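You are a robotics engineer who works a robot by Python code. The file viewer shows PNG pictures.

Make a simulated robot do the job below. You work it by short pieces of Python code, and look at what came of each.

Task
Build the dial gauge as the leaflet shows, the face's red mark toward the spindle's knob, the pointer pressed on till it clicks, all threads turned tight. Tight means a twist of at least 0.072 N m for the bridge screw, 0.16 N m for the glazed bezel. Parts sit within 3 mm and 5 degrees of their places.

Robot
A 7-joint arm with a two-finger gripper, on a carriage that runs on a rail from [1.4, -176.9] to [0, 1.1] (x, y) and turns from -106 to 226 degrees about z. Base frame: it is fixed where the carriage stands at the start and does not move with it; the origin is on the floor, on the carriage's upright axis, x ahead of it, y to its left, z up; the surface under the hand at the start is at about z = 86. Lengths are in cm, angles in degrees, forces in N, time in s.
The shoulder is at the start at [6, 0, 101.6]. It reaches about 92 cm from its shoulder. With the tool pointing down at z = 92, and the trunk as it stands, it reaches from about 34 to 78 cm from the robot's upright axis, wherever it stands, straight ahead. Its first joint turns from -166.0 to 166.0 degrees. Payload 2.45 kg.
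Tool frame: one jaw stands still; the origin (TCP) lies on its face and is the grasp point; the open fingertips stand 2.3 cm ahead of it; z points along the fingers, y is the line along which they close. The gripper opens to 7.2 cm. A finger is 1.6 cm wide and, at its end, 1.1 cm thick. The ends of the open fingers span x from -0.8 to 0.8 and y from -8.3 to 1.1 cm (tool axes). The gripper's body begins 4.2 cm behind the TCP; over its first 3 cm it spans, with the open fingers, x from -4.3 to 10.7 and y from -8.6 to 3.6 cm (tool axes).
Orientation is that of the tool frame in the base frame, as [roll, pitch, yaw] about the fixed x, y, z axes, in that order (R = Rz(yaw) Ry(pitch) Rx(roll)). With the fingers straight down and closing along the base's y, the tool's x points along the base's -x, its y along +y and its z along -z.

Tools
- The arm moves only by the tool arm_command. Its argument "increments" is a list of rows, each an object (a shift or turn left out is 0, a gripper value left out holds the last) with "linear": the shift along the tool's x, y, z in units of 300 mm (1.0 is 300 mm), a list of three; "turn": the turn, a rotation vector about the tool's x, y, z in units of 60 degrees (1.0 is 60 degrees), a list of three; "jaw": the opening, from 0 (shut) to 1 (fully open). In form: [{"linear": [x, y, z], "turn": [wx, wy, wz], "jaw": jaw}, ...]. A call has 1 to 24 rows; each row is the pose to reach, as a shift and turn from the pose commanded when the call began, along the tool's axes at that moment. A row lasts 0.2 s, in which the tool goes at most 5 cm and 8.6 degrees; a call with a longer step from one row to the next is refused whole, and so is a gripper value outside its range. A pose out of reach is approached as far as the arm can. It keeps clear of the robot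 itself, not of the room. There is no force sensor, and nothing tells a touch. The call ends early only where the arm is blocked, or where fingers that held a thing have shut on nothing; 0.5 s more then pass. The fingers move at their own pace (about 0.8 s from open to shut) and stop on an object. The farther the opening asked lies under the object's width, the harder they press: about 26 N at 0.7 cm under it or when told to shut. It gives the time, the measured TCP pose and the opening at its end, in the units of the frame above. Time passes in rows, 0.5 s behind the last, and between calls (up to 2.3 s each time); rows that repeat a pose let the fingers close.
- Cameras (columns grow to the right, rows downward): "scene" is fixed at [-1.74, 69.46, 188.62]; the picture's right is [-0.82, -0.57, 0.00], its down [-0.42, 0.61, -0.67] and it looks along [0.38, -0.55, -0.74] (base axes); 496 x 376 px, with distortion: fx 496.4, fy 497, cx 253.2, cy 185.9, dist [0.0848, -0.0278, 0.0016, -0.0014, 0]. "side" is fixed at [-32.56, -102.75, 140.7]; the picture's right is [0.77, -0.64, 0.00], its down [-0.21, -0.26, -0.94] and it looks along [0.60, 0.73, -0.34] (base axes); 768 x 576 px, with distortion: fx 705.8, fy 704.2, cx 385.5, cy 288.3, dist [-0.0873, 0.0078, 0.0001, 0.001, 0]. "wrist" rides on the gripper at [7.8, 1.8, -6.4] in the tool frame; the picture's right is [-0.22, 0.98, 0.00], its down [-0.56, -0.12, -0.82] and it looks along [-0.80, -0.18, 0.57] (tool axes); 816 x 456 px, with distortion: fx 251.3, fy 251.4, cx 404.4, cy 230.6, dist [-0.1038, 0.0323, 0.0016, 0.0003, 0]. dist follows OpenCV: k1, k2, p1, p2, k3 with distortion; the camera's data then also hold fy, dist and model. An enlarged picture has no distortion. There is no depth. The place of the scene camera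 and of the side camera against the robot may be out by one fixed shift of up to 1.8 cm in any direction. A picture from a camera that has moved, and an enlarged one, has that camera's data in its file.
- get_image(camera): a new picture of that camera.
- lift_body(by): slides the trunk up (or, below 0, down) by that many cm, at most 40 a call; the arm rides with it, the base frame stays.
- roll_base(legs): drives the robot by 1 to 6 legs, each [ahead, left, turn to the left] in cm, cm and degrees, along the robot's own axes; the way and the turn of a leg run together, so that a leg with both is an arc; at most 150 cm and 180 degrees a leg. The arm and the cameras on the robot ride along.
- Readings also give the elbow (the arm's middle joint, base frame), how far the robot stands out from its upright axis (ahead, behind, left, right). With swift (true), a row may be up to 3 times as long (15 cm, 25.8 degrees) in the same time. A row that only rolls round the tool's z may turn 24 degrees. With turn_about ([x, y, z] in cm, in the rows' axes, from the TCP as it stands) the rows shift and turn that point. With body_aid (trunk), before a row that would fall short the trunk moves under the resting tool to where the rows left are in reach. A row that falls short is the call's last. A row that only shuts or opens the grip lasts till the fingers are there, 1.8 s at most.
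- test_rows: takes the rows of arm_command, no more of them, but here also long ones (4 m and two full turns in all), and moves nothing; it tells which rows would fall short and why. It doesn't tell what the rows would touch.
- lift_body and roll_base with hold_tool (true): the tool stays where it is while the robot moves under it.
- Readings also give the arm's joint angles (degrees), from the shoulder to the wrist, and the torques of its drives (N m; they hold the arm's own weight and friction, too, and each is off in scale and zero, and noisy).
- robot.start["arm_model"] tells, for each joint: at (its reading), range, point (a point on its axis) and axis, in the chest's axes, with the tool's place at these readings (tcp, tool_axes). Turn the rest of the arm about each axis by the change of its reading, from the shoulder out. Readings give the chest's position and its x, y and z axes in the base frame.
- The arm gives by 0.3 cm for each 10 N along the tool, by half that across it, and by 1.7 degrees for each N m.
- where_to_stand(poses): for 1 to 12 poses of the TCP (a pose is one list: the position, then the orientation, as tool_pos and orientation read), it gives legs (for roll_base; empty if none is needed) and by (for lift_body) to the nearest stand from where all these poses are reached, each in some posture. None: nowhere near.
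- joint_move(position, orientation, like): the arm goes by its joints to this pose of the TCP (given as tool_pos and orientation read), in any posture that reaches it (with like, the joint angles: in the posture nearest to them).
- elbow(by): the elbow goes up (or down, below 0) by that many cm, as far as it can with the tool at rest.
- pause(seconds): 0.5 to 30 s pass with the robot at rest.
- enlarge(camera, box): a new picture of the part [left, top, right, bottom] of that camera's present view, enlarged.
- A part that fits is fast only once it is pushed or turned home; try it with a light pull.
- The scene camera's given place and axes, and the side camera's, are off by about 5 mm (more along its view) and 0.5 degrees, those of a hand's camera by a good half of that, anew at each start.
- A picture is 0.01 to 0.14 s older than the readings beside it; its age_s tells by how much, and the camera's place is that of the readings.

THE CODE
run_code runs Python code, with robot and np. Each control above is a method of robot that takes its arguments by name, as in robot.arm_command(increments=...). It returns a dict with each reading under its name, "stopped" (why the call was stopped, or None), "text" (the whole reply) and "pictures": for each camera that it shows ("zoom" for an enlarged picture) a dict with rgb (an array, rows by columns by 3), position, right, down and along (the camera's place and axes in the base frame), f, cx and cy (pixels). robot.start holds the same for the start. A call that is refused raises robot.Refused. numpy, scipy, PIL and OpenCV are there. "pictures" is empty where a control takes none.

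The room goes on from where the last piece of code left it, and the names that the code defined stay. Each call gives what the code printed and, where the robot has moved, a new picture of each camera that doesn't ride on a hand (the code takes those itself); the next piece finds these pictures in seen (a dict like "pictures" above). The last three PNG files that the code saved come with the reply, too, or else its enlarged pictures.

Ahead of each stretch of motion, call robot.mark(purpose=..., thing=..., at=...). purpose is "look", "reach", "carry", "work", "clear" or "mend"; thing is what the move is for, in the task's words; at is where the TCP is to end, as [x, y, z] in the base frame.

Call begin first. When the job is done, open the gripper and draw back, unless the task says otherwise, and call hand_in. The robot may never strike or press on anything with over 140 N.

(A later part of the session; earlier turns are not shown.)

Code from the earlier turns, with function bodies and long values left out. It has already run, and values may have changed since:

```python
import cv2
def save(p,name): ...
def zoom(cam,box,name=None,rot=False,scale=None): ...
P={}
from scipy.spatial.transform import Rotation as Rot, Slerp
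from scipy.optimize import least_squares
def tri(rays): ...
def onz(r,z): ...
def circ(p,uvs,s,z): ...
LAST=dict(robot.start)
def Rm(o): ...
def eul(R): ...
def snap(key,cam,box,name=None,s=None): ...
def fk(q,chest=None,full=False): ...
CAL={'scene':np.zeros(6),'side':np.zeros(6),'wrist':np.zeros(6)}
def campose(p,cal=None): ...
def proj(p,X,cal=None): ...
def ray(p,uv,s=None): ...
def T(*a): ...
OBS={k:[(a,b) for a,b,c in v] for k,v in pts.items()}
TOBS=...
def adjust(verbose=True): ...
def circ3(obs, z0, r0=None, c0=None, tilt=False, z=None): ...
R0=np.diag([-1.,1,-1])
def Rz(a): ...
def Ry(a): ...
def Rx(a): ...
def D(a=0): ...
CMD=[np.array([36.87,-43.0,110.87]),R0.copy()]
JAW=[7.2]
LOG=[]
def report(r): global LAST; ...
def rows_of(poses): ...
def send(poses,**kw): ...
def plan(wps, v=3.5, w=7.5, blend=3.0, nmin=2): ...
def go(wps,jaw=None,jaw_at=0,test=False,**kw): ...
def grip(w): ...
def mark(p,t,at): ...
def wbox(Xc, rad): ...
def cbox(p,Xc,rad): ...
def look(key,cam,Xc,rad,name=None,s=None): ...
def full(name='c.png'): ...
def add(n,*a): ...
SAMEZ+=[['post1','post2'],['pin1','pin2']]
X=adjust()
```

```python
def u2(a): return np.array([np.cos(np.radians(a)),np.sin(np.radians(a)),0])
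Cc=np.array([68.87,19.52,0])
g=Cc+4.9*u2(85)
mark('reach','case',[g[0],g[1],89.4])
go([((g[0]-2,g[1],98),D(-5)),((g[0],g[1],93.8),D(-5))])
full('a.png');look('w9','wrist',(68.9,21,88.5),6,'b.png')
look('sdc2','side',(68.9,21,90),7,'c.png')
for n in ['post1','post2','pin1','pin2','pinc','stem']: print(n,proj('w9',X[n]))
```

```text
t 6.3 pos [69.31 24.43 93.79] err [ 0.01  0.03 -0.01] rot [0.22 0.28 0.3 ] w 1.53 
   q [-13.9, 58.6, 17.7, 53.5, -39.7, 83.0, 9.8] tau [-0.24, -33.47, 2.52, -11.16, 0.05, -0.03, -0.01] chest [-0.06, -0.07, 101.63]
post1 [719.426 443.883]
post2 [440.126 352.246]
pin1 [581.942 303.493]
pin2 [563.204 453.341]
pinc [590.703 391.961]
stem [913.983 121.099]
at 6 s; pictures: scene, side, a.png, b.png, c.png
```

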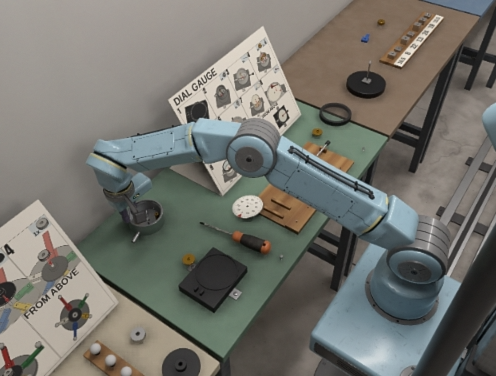

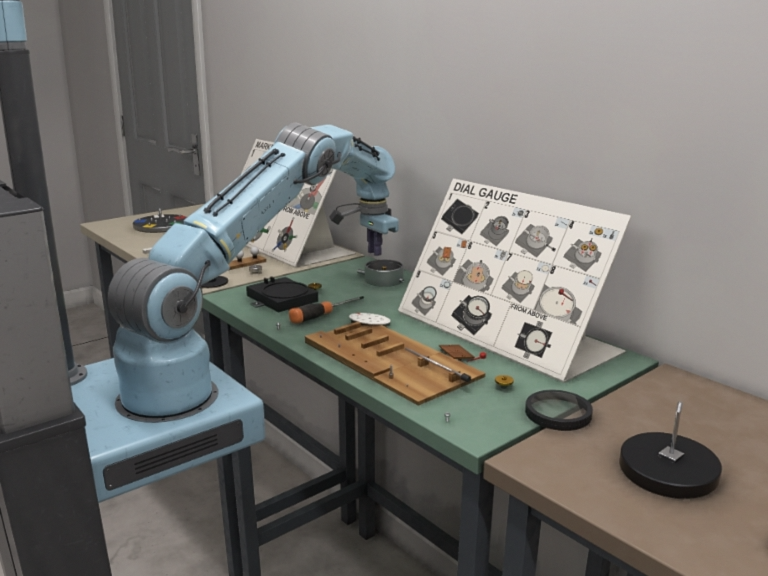

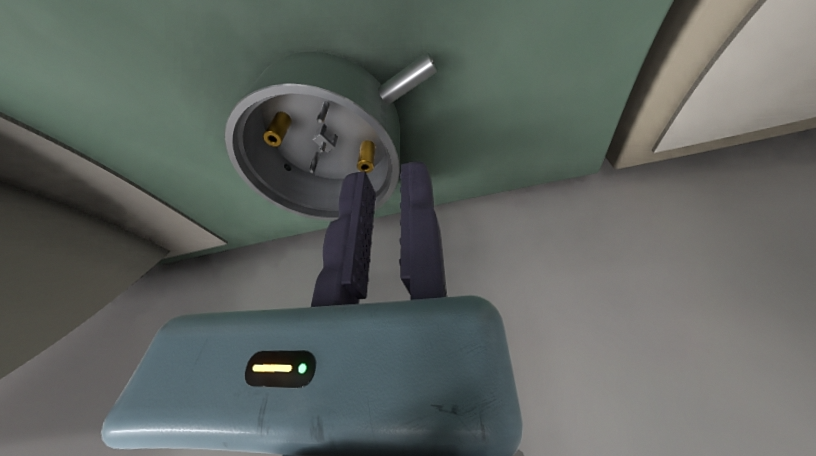

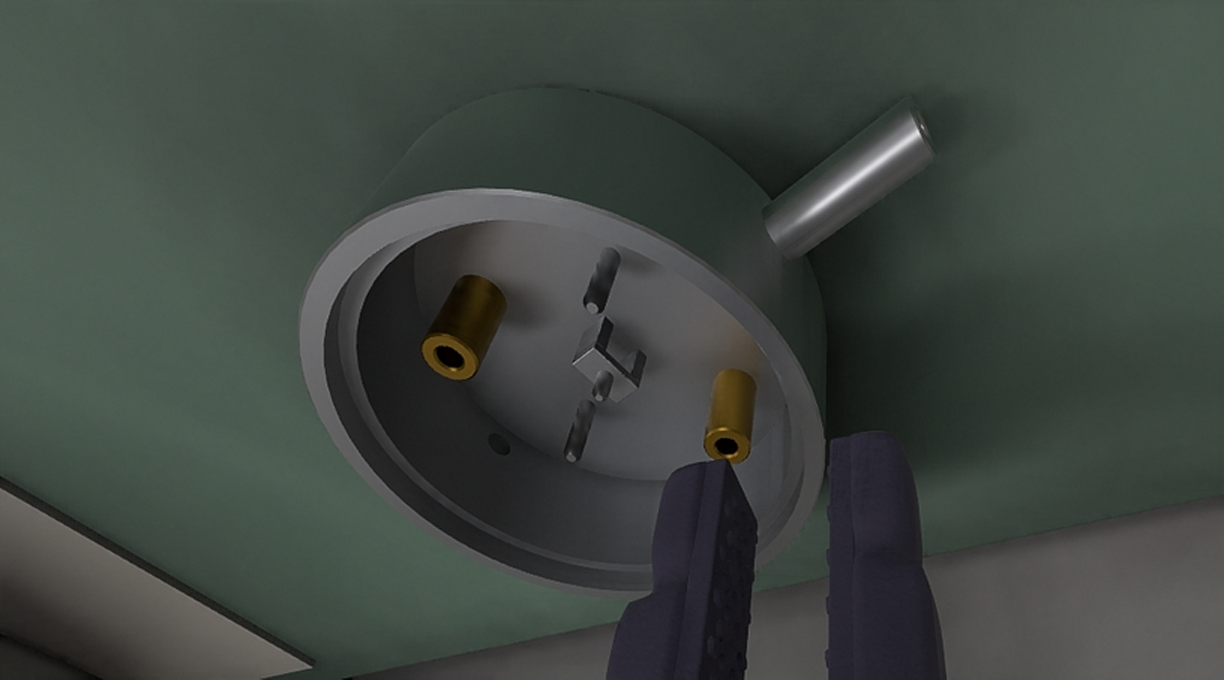

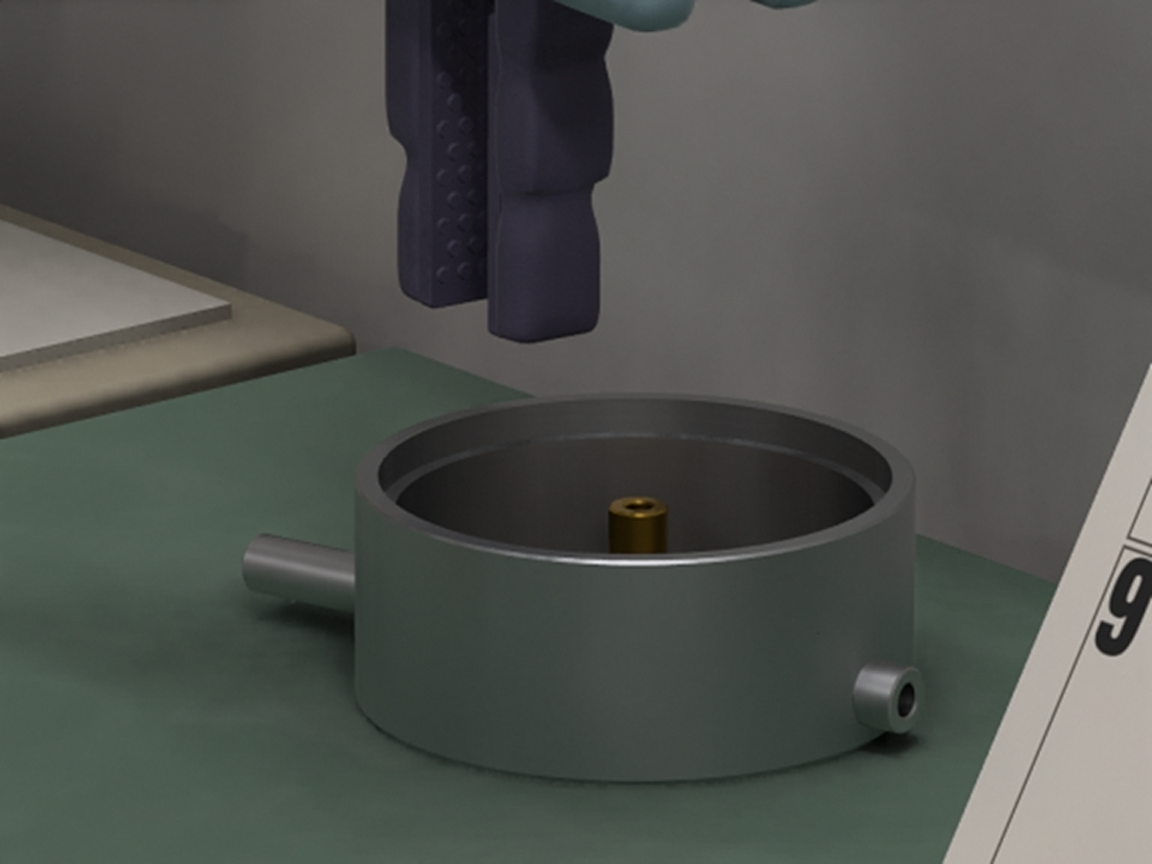

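```python
for k in ['w1','w4','w9']:
    p=P[k];R=np.c_[p['right'],p['down'],p['along']]
    print(k,p['tR'].T@(p['position']-p['tp']),Rot.from_matrix(p['tR'].T@R).as_rotvec(degrees=True))
print(LAST['orientation'],LAST['text'])
add('post1','w9',(727,445));add('post2','w9',(449,356));add('pin1','w9',(592,308));add('pin2','w9',(571,457));add('pinc','w9',(598,397));add('stem','w9',(922,131))
TOBS+=[('sdc2',(434,307),(0.78,0,2.28))]
def adjust(verbose=True,sp=0.035,sr=0.1):
    names=list(OBS); X0=np.array([tri([ray(a,b) for a,b in OBS[n]])[0] for n in names])
    stops=sorted({tuple(P[a]['position']) for n in names for a,b in OBS[n] if P[a]['cam']=='wrist'});ns=len(stops)
    def un(x): return {'scene':x[:6],'side':x[6:12],'wrist':x[12:18]},dict(zip(stops,x[18:18+6*ns].reshape(-1,6))),dict(zip(names,x[18+6*ns:].reshape(-1,3)))
    def pr(p,W,cal,N):
        if p['cam']=='wrist':
            n=N[tuple(p['position'])];W=W+n[:3]+np.cross(np.radians(n[3:]),W-p['tp'])
        return proj(p,W,cal)
    def f(x):
        cal,N,X=un(x);r=[]
        for n in names:
            for a,b in OBS[n]: r+=list((pr(P[a],X[n],cal,N)-b)/1.2)
        for a,b,t in TOBS:
            p=P[a];W=p['tp']+p['tR']@np.array(t);sg=0.05*p['f']*p['s']/np.linalg.norm(W-p['position'])
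            r+=list((proj(p,W,cal)-b)/sg)
        for g in SAMEZ:
            z=np.array([X[n][2] for n in g]);r+=list((z-z.mean())/0.015)
        r+=list(x[:18]/np.array([1.5]*3+[.7]*3+[1.5]*3+[.7]*3+[.35]*3+[.35]*3))
        for n in N.values(): r+=list(n/np.array([sp]*3+[sr]*3))
        return np.array(r)
    s=least_squares(f,np.r_[CAL['scene'],CAL['side'],CAL['wrist'],np.zeros(6*ns),X0.ravel()],loss='soft_l1',f_scale=2,max_nfev=10)
    cal,N,X=un(s.x);CAL.update(cal)
    print(CAL);print('sd',np.sqrt(np.diag(np.linalg.inv(s.jac.T@s.jac)))[:18])
    print(np.array(list(N.values())))
    for n in names:
        e=[(a,round(float(np.linalg.norm(pr(P[a],X[n],cal,N)-b)),1)) for a,b in OBS[n]]
        if verbose or max(v for _,v in e)>3: print(n,X[n],max(e,key=lambda t:t[1]))
    print([(a,(proj(a,P[a]['tp']+P[a]['tR']@np.array(t))-b).round(1)) for a,b,t in TOBS])
    return X
X=adjust()
```

```text
w1 [ 7.86  1.65 -6.67] [-39.056 -48.651  93.67 ]
w4 [ 7.83  1.8  -6.47] [-39.025 -48.853  93.699]
w9 [ 7.682  1.752 -6.574] [-39.118 -48.83   93.539]
[179.8, -0.3, 175.3] clock: 6.3
tool_pos: [69.31, 24.43, 93.79]
orientation: [179.8, -0.3, 175.3]
gripper_width: 1.53
joint angles: [-13.9, 58.6, 17.7, 53.5, -39.7, 83.0, 9.8]
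joint torques: [-0.24, -33.47, 2.52, -11.16, 0.05, -0.03, -0.01]
elbow: [41.06, 9.87, 119.79]
joints allow a turn about the tool's z of: [240.0, -190.0]
trunk travel left (down, up): [-49.9, 9.1]
robot x, y, heading: [0.37, 0.07, -0.1]
stands out: [74.2, 22.8, 30.4, 198.0]
chest position: [-0.06, -0.07, 101.63]
chest axes: [[1.0, 0.0, 0.0001], [0.0, 1.0, 0.0], [-0.0001, 0.0, 1.0]]
{'scene': array([-1.278,  0.52 , -0.038,  0.358, -0.245,  0.132]), 'side': array([-0.067,  0.414,  0.974,  0.056,  0.237, -0.171]), 'wrist': array([ 0.221, -0.206, -0.017, -0.019, -0.217,  0.197])}
sd [0.231 0.237 0.116 0.101 0.098 0.047 0.111 0.115 0.14  0.05  0.051 0.086 0.039 0.039 0.044 0.123 0.082 0.073]
[[-0.018  0.004  0.002  0.018  0.031  0.074]
 [-0.023 -0.035 -0.012 -0.027  0.007 -0.006]
 [ 0.067  0.007  0.003  0.012 -0.038 -0.018]]
gearB [ 49.21  -35.019  87.914] ('sc4', 1.0)
br_c [ 52.554 -20.718  86.646] ('sd2', 0.9)
br_h1 [ 51.683 -23.267  86.762] ('sd2', 1.4)
br_h2 [ 53.43  -18.171  86.529] ('sd2', 0.6)
ptr [ 55.217 -24.763  86.677] ('sd2', 1.4)
tray1 [ 49.72  -30.375  86.692] ('sd2', 1.8)
face [49.848  1.151 86.907] ('sc3', 1.4)
gearA [51.609 23.233 87.915] ('sc2', 2.5)
scrB [ 34.506 -36.788  87.203] ('sc5', 0.7)
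scrA [33.686  9.642 87.199] ('sd1', 1.4)
pin [ 36.215 -21.677  89.134] ('sc4', 0.7)
b1 [38.395 17.428 88.216] ('sd1', 1.8)
b2 [48.596 17.487 88.213] ('sc2', 1.3)
b3 [48.514 30.564 88.212] ('sc2', 1.0)
b4 [38.256 30.417 88.217] ('sd1', 1.2)
sdtip [57.237 12.428 86.424] ('sc3', 1.5)
blue [ 61.008 -91.089  87.093] ('scf', 0.4)
leaf1 [ 58.11  -40.4    86.496] ('w2', 1.0)
leaf2 [57.808  1.72  86.491] ('sd1', 2.9)
red [49.764  4.039 86.812] ('sds', 1.0)
post1 [70.693 21.685 88.308] ('w9', 2.0)
post2 [67.122 17.621 88.314] ('w5', 0.5)
pin1 [67.234 20.567 87.997] ('sc1', 1.7)
pin2 [70.14  18.129 88.   ] ('sc1', 0.4)
pinc [68.909 19.635 88.041] ('w9', 0.8)
stem [66.696 26.899 86.842] ('sdc', 3.6)
[('wf', array([-22. ,   1.6])), ('wf2', array([ 0.8, -3.5])), ('wf2', array([6.5, 2.1])), ('sdf', array([1.8, 0.5])), ('sdf', array([ 6.9, -2.5])), ('sdf', array([-4.5, -4.5])), ('scf', array([0.6, 0.8])), ('scf', array([-0.4,  1.2])), ('sdc2', array([-3.7,  1.4]))]
at 6 s; pictures: none, as the robot has not moved
```

```python
Cc=np.array([68.88,19.63,0])
g1=Cc+4.85*u2(85);g=Cc+4.62*u2(85)
go([((g1[0],g1[1],90.8),D(-5)),((g[0],g[1],89.5),D(-5))],v=1.5,blend=0.8)
grip(0)
look('w10','wrist',(68.9,21,88.5),6,'a.png')
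look('sdc3','side',(68.9,21,90),7,'b.png')
def he():
    p=robot.get_image(camera='wrist')['pictures']['wrist'];R=np.c_[p['right'],p['down'],p['along']]
    tR=Rm(LAST['orientation'])
    print('cam vs read',tR.T@(p['position']-LAST['tool_pos']),Rot.from_matrix(tR.T@R).as_rotvec(degrees=True),'vs cmd',CMD[1].T@(p['position']-CMD[0]),Rot.from_matrix(CMD[1].T@R).as_rotvec(degrees=True))
he()
for k in ['w4','w9']:
    p=P[k];R=np.c_[p['right'],p['down'],p['along']];print(k,p['cR'].T@(p['position']-p['cp']),Rot.from_matrix(p['cR'].T@R).as_rotvec(degrees=True))
print('nest in',circ3([('sc2',[(314,310),(525,144),(714,305)]),('sd1',[(181,386),(445,378),(315,340)]),('w7',[(590,153),(400,93),(800,103)]),('sds',[(331,168),(150,92),(60,268)])],88.5))
print('nest out',circ3([('sc2',[(296,320),(731,305),(510,495)]),('sd1',[(168,386),(459,378)]),('w7',[(575,204),(330,112),(830,131)]),('sds',[(358,168),(120,79)])],88.5))
```

```text
t 7.6 pos [69.4  24.29 89.51] err [0.12 0.06 0.01] rot [ 0.02  0.2  -0.2 ] w 1.53 
   q [-12.9, 61.1, 19.3, 56.2, -40.1, 77.1, 13.8] tau [-0.33, -35.31, 2.37, -10.51, 0.12, -0.03, 0.01] chest [-0.05, -0.07, 101.55]
t 8.4 pos [69.4  24.29 89.53] err [0.12 0.06 0.03] rot [ 0.01  0.1  -0.2 ] w 0.7 
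   q [-13.0, 61.1, 19.2, 56.2, -40.1, 77.1, 13.9] tau [-0.01, -34.54, 2.62, -10.34, 0.06, 0.04, 0.01] chest [-0.05, -0.07, 101.55]
cam vs read [ 7.803  1.761 -6.516] [-39.122 -48.823  93.777] vs cmd [ 7.674  1.856 -6.56 ] [-38.97  -48.844  93.978]
w4 [ 7.94  1.79 -6.44] [-39.025 -48.853  93.699]
w9 [ 7.646  1.719 -6.61 ] [-39.094 -48.322  93.441]
nest in (array([43.452, 22.602, 88.477,  4.654, -0.   ,  0.   ]), 0.0467)
nest out (array([43.451, 22.558, 88.571,  5.048,  0.   ,  0.   ]), 0.0306)
at 8 s; pictures: scene, side, a.png, b.png
```

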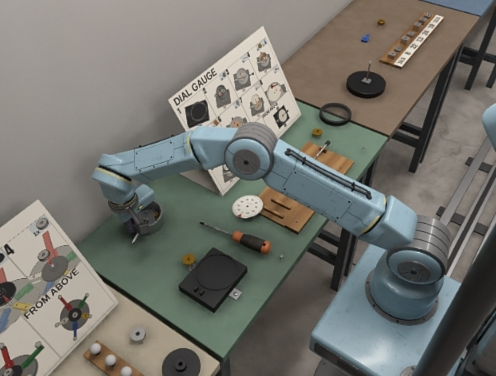

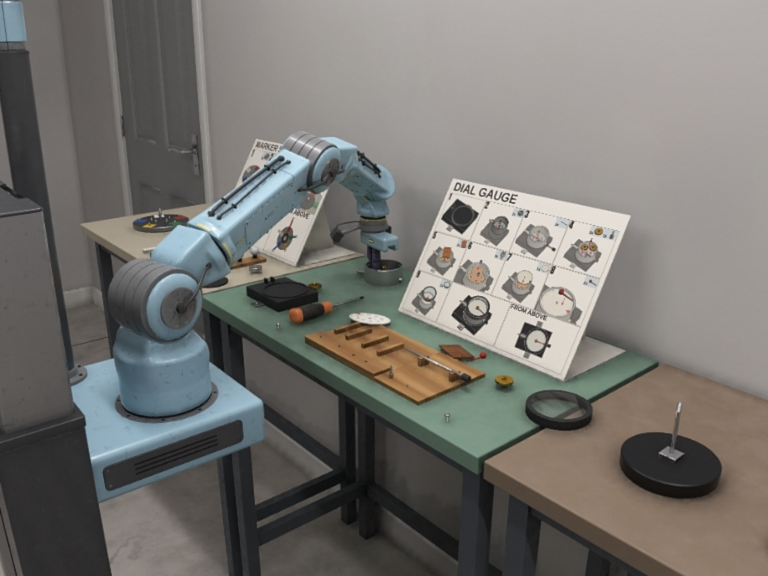

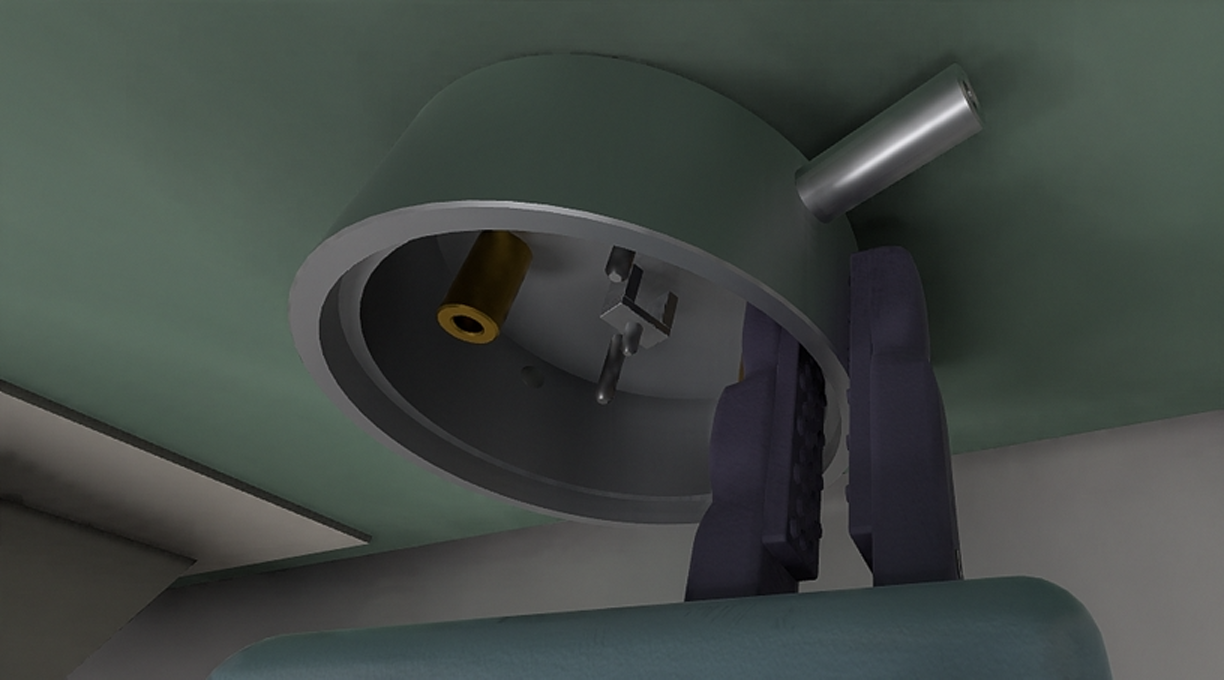

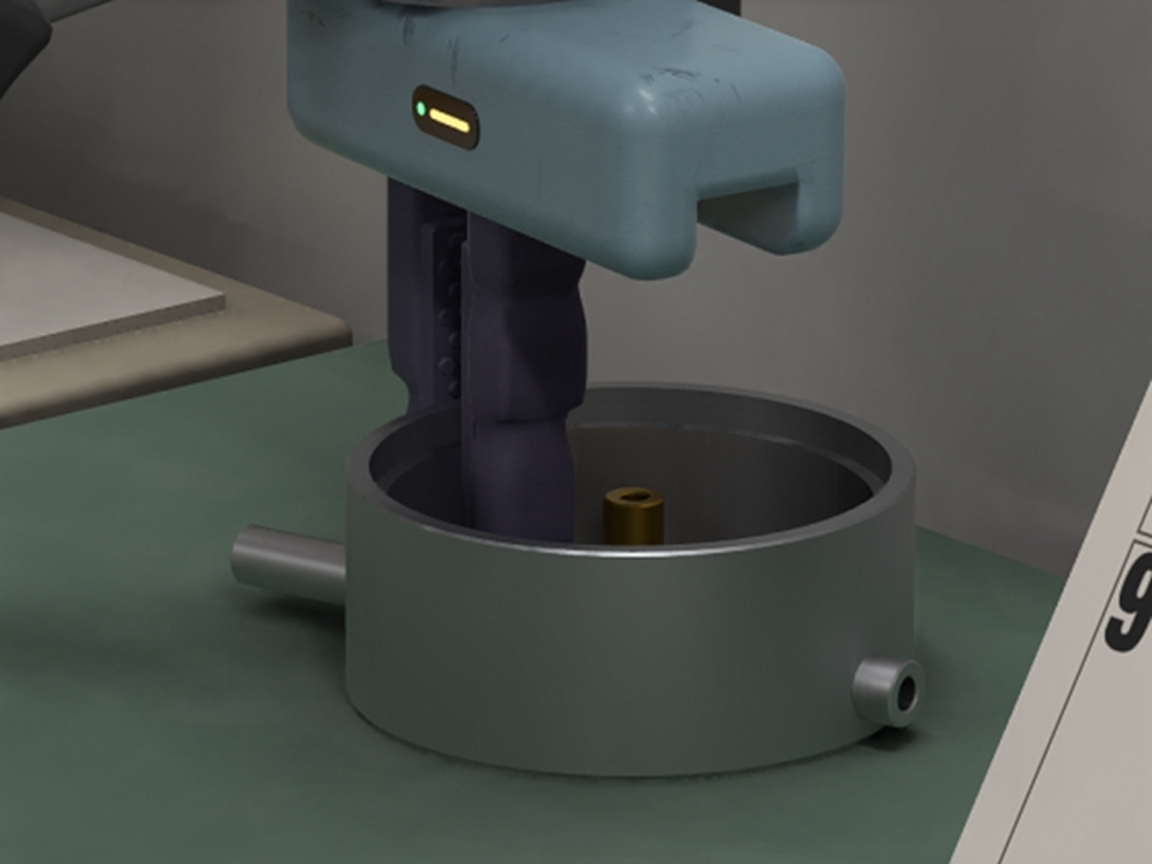

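```python
def ring(c,r,n=(0,0,1),N=72):
    n=np.array(n,float);n/=np.linalg.norm(n);a=np.cross(n,[0.3,1,0.1]);a/=np.linalg.norm(a);b=np.cross(n,a)
    t=np.linspace(0,2*np.pi,N,endpoint=False)[:,None];return np.array(c)+r*(np.cos(t)*a+np.sin(t)*b)
def over(key,sets,name,gamma=1):
    p=P[key];im=cv2.resize(np.ascontiguousarray(p['rgb']),None,fx=p['s'],fy=p['s'],interpolation=cv2.INTER_CUBIC)
    if gamma!=1: im=(255*(im/255.)**gamma).astype(np.uint8)
    cols=[(255,0,0),(0,255,0),(0,200,255),(255,255,0),(255,0,255)]
    for i,S in enumerate(sets):
        for u in np.atleast_2d(proj(p,np.atleast_2d(S))):
            if np.abs(u).max()<5000: cv2.circle(im,(int(round(u[0]*16)),int(round(u[1]*16))),20,cols[i%5],-1,cv2.LINE_AA,4)
    save(im,name)
N0=np.array([43.45,22.58,0])
g=N0+4.6*u2(68.5)
mark('carry','case',[g[0],g[1],91.6])
go([(CMD[0]+[0,0,5.5],D(-5)),((g[0],g[1],95.2),D(-21.5)),((g[0],g[1],92.7),D(-21.5))],v=3,blend=2.5)
he()
look('w11','wrist',(43.4,24.5,89.5),7,'a.png')
look('sd4','side',(43.4,24,89.5),8,'b.png')
look('sc6','scene',(43.4,24,89.5),7,'c.png')
```

```text
t 11.4 pos [45.18 26.96 92.85] err [0.04 0.1  0.15] rot [ 0.19 -0.07  0.  ] w 0.7 
   q [-20.7, 32.8, 18.5, 110.4, -27.6, 45.3, 58.4] tau [0.0, -24.72, 2.27, -8.78, -0.02, 0.23, -0.07] chest [-0.04, -0.07, 101.6]
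cam vs read [ 7.759  1.685 -6.474] [-39.133 -48.849  93.495] vs cmd [ 7.755  1.771 -6.63 ] [-39.272 -48.696  93.6  ]
at 11 s; pictures: scene, side, a.png, b.png, c.png
```

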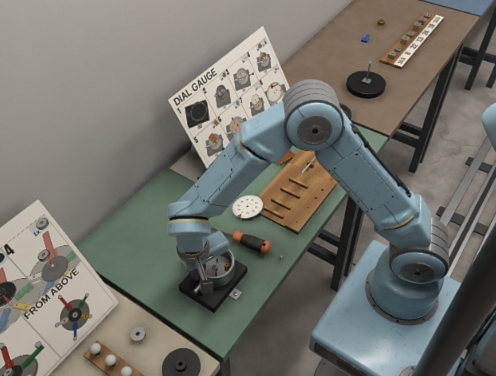

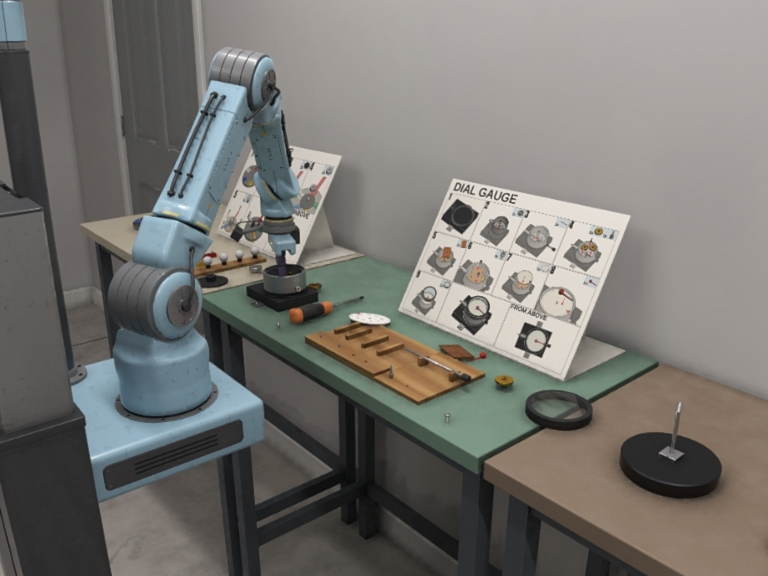

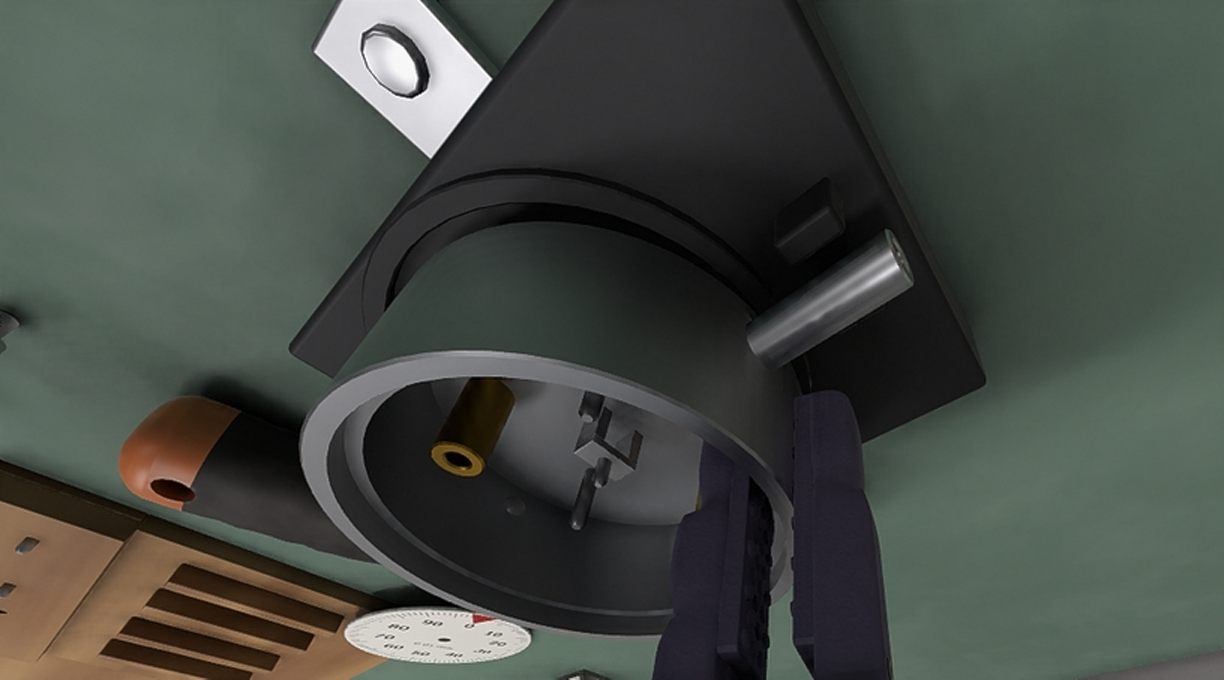

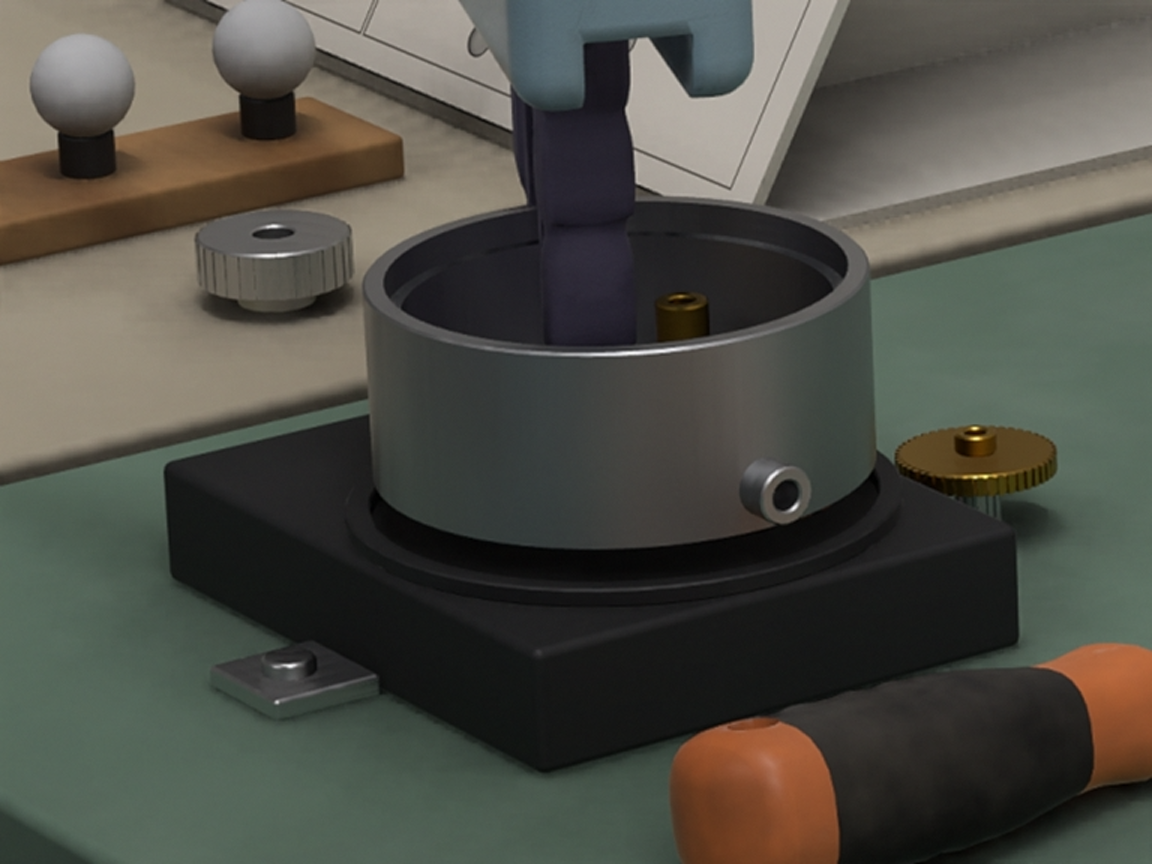

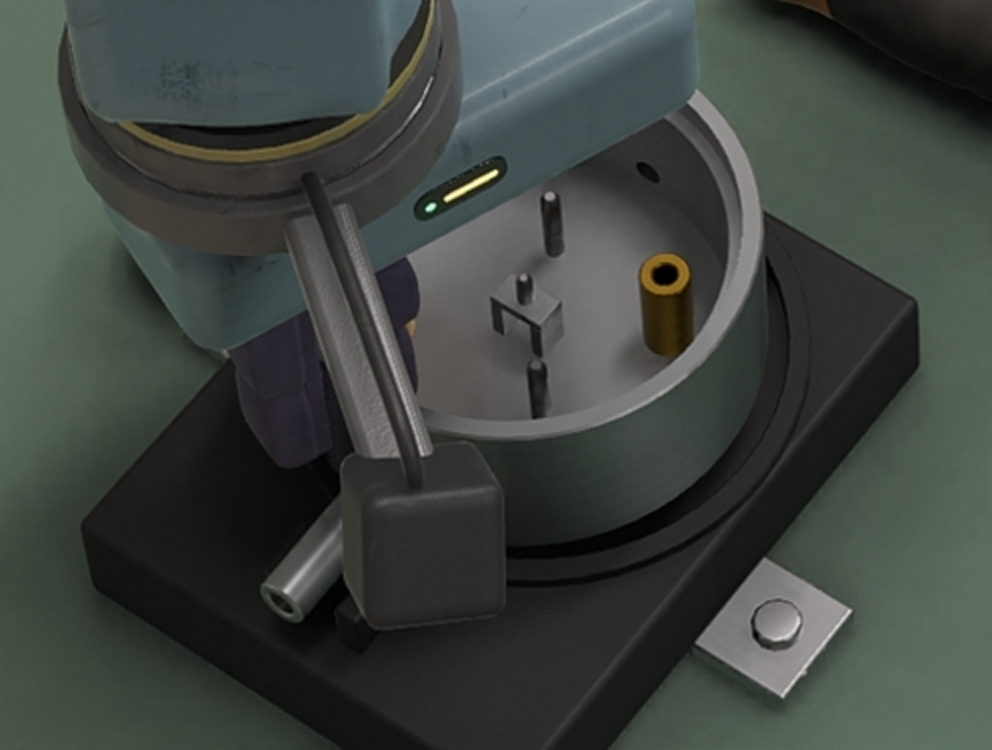

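```python
print('bottom',circ3([('sd4',[(372,478),(620,549),(877,462),(480,534),(830,509)]),('sc6',[(530,545),(690,463),(767,305)]),('w11',[(535,220),(430,255),(680,258)])],89.4,r0=4.6))
print('top',circ3([('sd4',[(363,288),(620,357),(870,270),(680,198)]),('sc6',[(510,441),(690,375),(764,230)]),('w11',[(460,350),(300,445),(620,635)])],93,tilt=True))
print('nest in',circ3([('sc2',[(314,310),(525,144),(714,305)]),('sd4',[(369,510),(880,495),(620,577)]),('sc6',[(530,560),(690,490)]),('w11',[(530,202),(420,235),(680,238)])],88.55))
print('nest out',circ3([('sc2',[(296,320),(731,305),(510,495)]),('sd4',[(346,510),(903,495),(620,589)]),('sc6',[(530,579),(808,335)]),('w11',[(520,174),(680,208)])],88.55))
print('stem',T('sc6',(282,602),'w11',(899,259)),'pinc',T('sc6',(524,277),'w11',(600,481)),'post2',T('sc6',(665,273),'w11',(457,459)))
print('bush',onz(ray('sd4',(786,494)),90.15))
print('lugs',[onz(ray('sc2',u),89.25) for u in [(305,475),(364,513)]],T('sc2',(305,475),'sd1',(233,302)),T('sc2',(364,513),'sd1',(194,312)))
print(proj('w11',X['b1']),proj('w11',X['b3']),proj('w11',X['face']))
```

```text
bottom (array([43.698, 22.819, 89.188,  4.6  ,  0.   , -0.   ]), 0.0863)
top (array([43.625, 22.839, 92.826,  4.619,  0.004, -0.011]), 0.0237)
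nest in (array([43.476, 22.625, 88.714,  4.654,  0.   , -0.   ]), 0.0927)
nest out (array([43.469, 22.614, 88.638,  5.083,  0.   ,  0.   ]), 0.0367)
stem (array([43.711, 30.243, 89.573]), [0.012, 0.012]) pinc (array([43.591, 22.869, 91.263]), [0.029, 0.029]) post2 (array([41.287, 21.475, 91.648]), [0.014, 0.014])
bush [43.495 17.179 90.15 ]
lugs [array([44.342, 29.104, 89.25 ]), array([42.628, 29.108, 89.25 ])] (array([44.21 , 29.228, 89.554]), [0.007, 0.007]) (array([42.548, 29.202, 89.517]), [0.036, 0.036])
[295.501 349.102] [989.494 381.583] [445.767 636.804]
at 11 s; pictures: none, as the robot has not moved
```

```python
c0=np.array([68.908,19.645,86.07]);a0=107.0
CM={n:Rz(90-a0)@(X[n]-c0) for n in ['post1','post2','pin1','pin2','pinc','stem']}
CM['bush']=Rz(90-a0)@(onz(ray('sdc',(872,590)),X['stem'][2])-c0)
print(CM)
CM['bush']=np.array([0,-5.3,0.8]);CM['stem']=np.array([0,7.6,0.8])
def rigid(model,obs,x0,prior=None):
    def f(x):
        R=Rot.from_rotvec(x[3:],degrees=True).as_matrix()
        r=[proj(k,x[:3]+R@(model[n] if isinstance(n,str) else np.array(n)))-u for n,k,u in obs]
        r=np.ravel(r)
        return r if prior is None else np.r_[r,(x-x0)/prior]
    s=least_squares(f,x0);return s.x,s.fun[:2*len(obs)].round(1)
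ob=[('post2','sc6',(665,273)),('pinc','sc6',(524,277)),('pin2','sc6',(550,196)),('pin1','sc6',(535,363)),('stem','sc6',(282,602)),('bush','sd4',(786,494)),('post1','sd4',(682,299))]
print(rigid(CM,ob,np.array([43.6,22.8,89.3,0,0,0])))
ob2=[('post2','w11',(457,459)),('pinc','w11',(600,481)),('stem','w11',(899,259)),('pin2','w11',(576,525)),('pin1','w11',(587,418))]
print(rigid(CM,ob2,np.array([43.6,22.8,89.3,0,0,0])))
print(rigid(CM,ob+ob2,np.array([43.6,22.8,89.3,0,0,0])))
over('sc2',[ring((43.46,22.6,88.55),4.66),ring((43.46,22.6,88.55),5.07),[[43.46+s*a-0.055,29.1+b,89.25] for s in(-1,1) for a in (0.58,1.0) for b in (-.5,.5)]],'a.png',0.6)
over('w11',[ring((43.46,22.6,88.55),4.66),ring((43.46,22.6,88.55),5.07),[[43.46+s*a-0.055,29.1+b,89.25] for s in(-1,1) for a in (0.58,1.0) for b in (-.5,.5)]],'b.png',0.6)
over('sd1',[ring((43.46,22.6,88.55),4.66),ring((43.46,22.6,88.55),5.07),[[43.46+s*a-0.055,29.1+b,89.25] for s in(-1,1) for a in (0.58,1.0) for b in (-.5,.5)]],'c.png',0.6)
```

```text
{'post1': array([2.303, 1.429, 2.238]), 'post2': array([-2.3  , -1.414,  2.244]), 'pin1': array([-1.331,  1.372,  1.927]), 'pin2': array([ 0.735, -1.81 ,  1.93 ]), 'pinc': array([-0.002, -0.01 ,  1.971]), 'stem': array([0.006, 7.583, 0.772]), 'bush': array([ 0.019, -5.287,  0.772])}
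(array([43.627, 22.889, 89.245,  0.622,  0.41 ,  1.271]), array([-0.4,  0.3, -0.1,  0.4, -0.9, -0.3,  2. , -0.5, -0.8, -0.4, -0. , -0.3, -0.5,  0.6]))
(array([43.592, 22.695, 89.195, -0.281,  0.91 ,  0.665]), array([ 0.7,  0.3, -2. ,  1.2,  0.2, -0.2,  0.3, -0.8,  0.7, -0.5]))
(array([43.6  , 22.824, 89.257,  0.259,  0.384,  1.047]), array([ 2.2, -1. ,  2.7, -1.1,  2.2, -2.1,  4.4, -1.7,  1.3, -1.7, -0.5, -1.2,  0.2,  1.4,  2.5, -0.6,  0.3,  1.2,  6.3, -2.5,  2.9, -0.6,  2.6,
       -1.1]))
at 11 s; pictures: a.png, b.png, c.png
```

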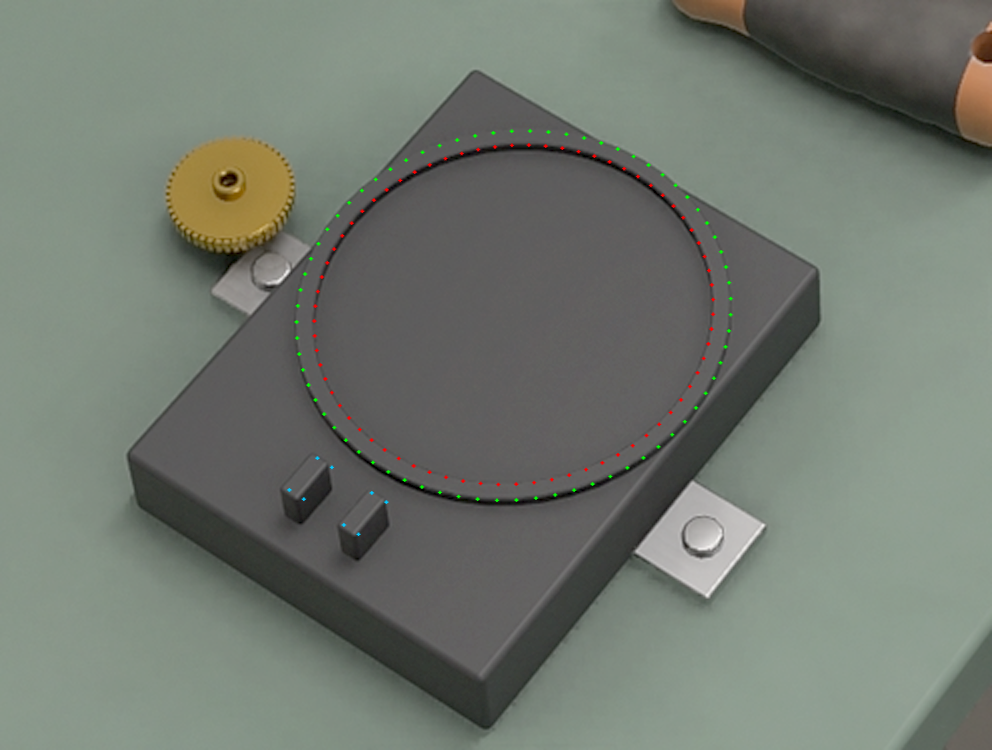

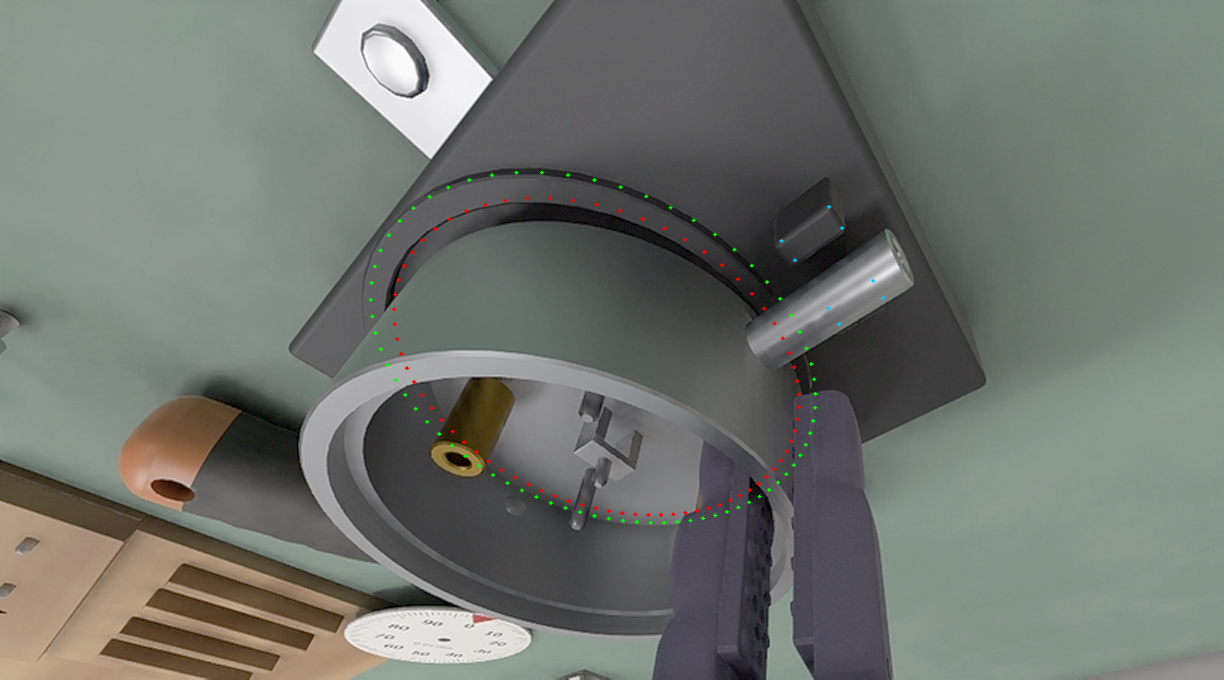

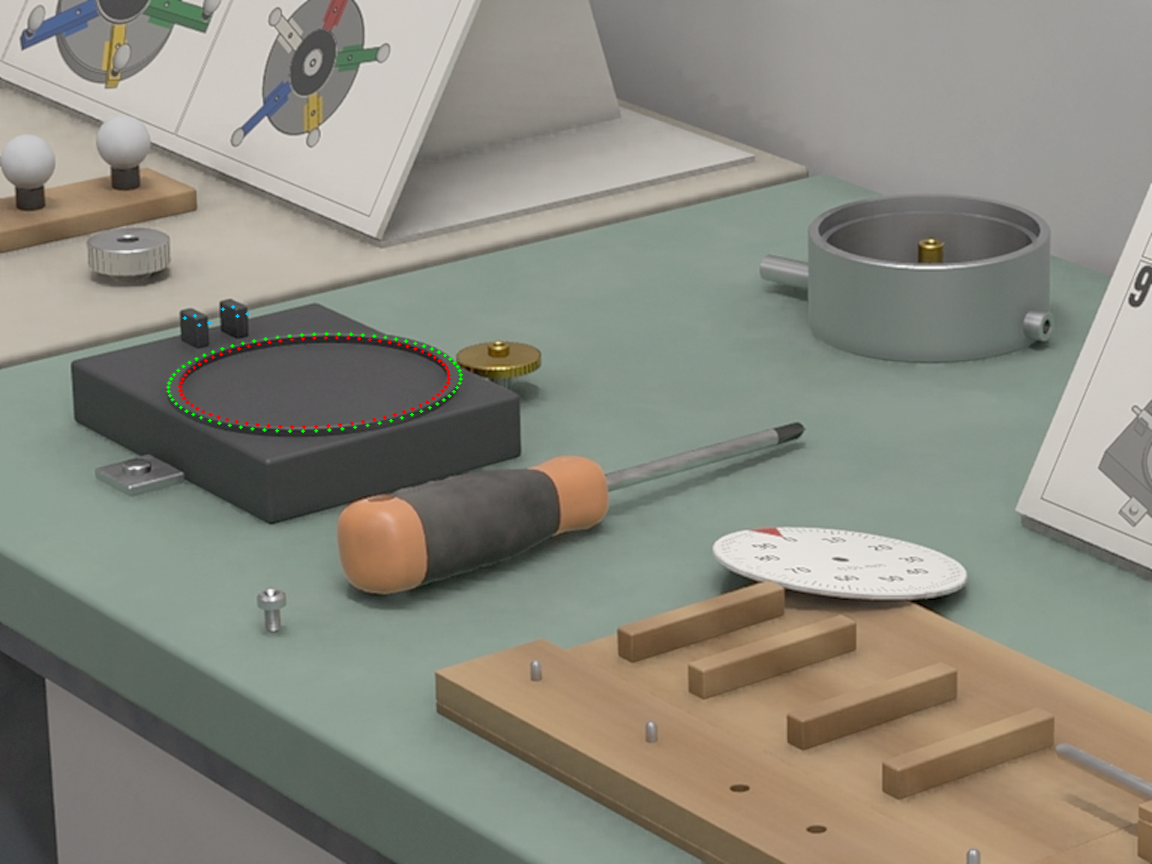

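```python
def about(c,Rw,dp=(0,0,0)):
    c=np.array(c,float);return (c+Rw@(CMD[0]-c)+np.array(dp),Rw@CMD[1])
p1,R1=about((43.6,22.85,89.25),Rz(-0.6),(-0.17,-0.24,-0.35))
mark('carry','case',p1+[0,0,-0.85])
go([(p1,R1),(p1+[0,0,-0.85],R1)],v=0.4,blend=0.2)
he()
look('w12','wrist',(43.4,24.5,89.5),7,'a.png')
look('sd5','side',(43.4,24,89.5),8,'b.png')
look('sc7','scene',(43.4,24,89.5),7,'c.png')
for k,n in zip(['w12','sd5','sc7'],'abc'):
    over(k,[ring((43.45,22.6,91.81),4.6),[np.array([43.45,22.6,88.21])+Rz(0.5)@v for v in CM.values()]],n+'.png',0.7)
```

```text
t 12.8 pos [44.98 26.67 92.  ] err [-0.03  0.07  0.5 ] rot [-0.02  0.22  0.2 ] w 0.7 
   q [-20.8, 33.5, 18.1, 111.0, -27.4, 44.3, 59.1] tau [0.54, -18.41, 0.99, -3.72, -0.18, 0.49, -0.17] chest [-0.08, -0.07, 101.61]
cam vs read [ 7.656  1.846 -6.477] [-39.014 -48.711  93.716] vs cmd [ 7.691  1.881 -7.   ] [-38.835 -48.551  93.527]
at 13 s; pictures: scene, side, a.png, b.png, c.png
```

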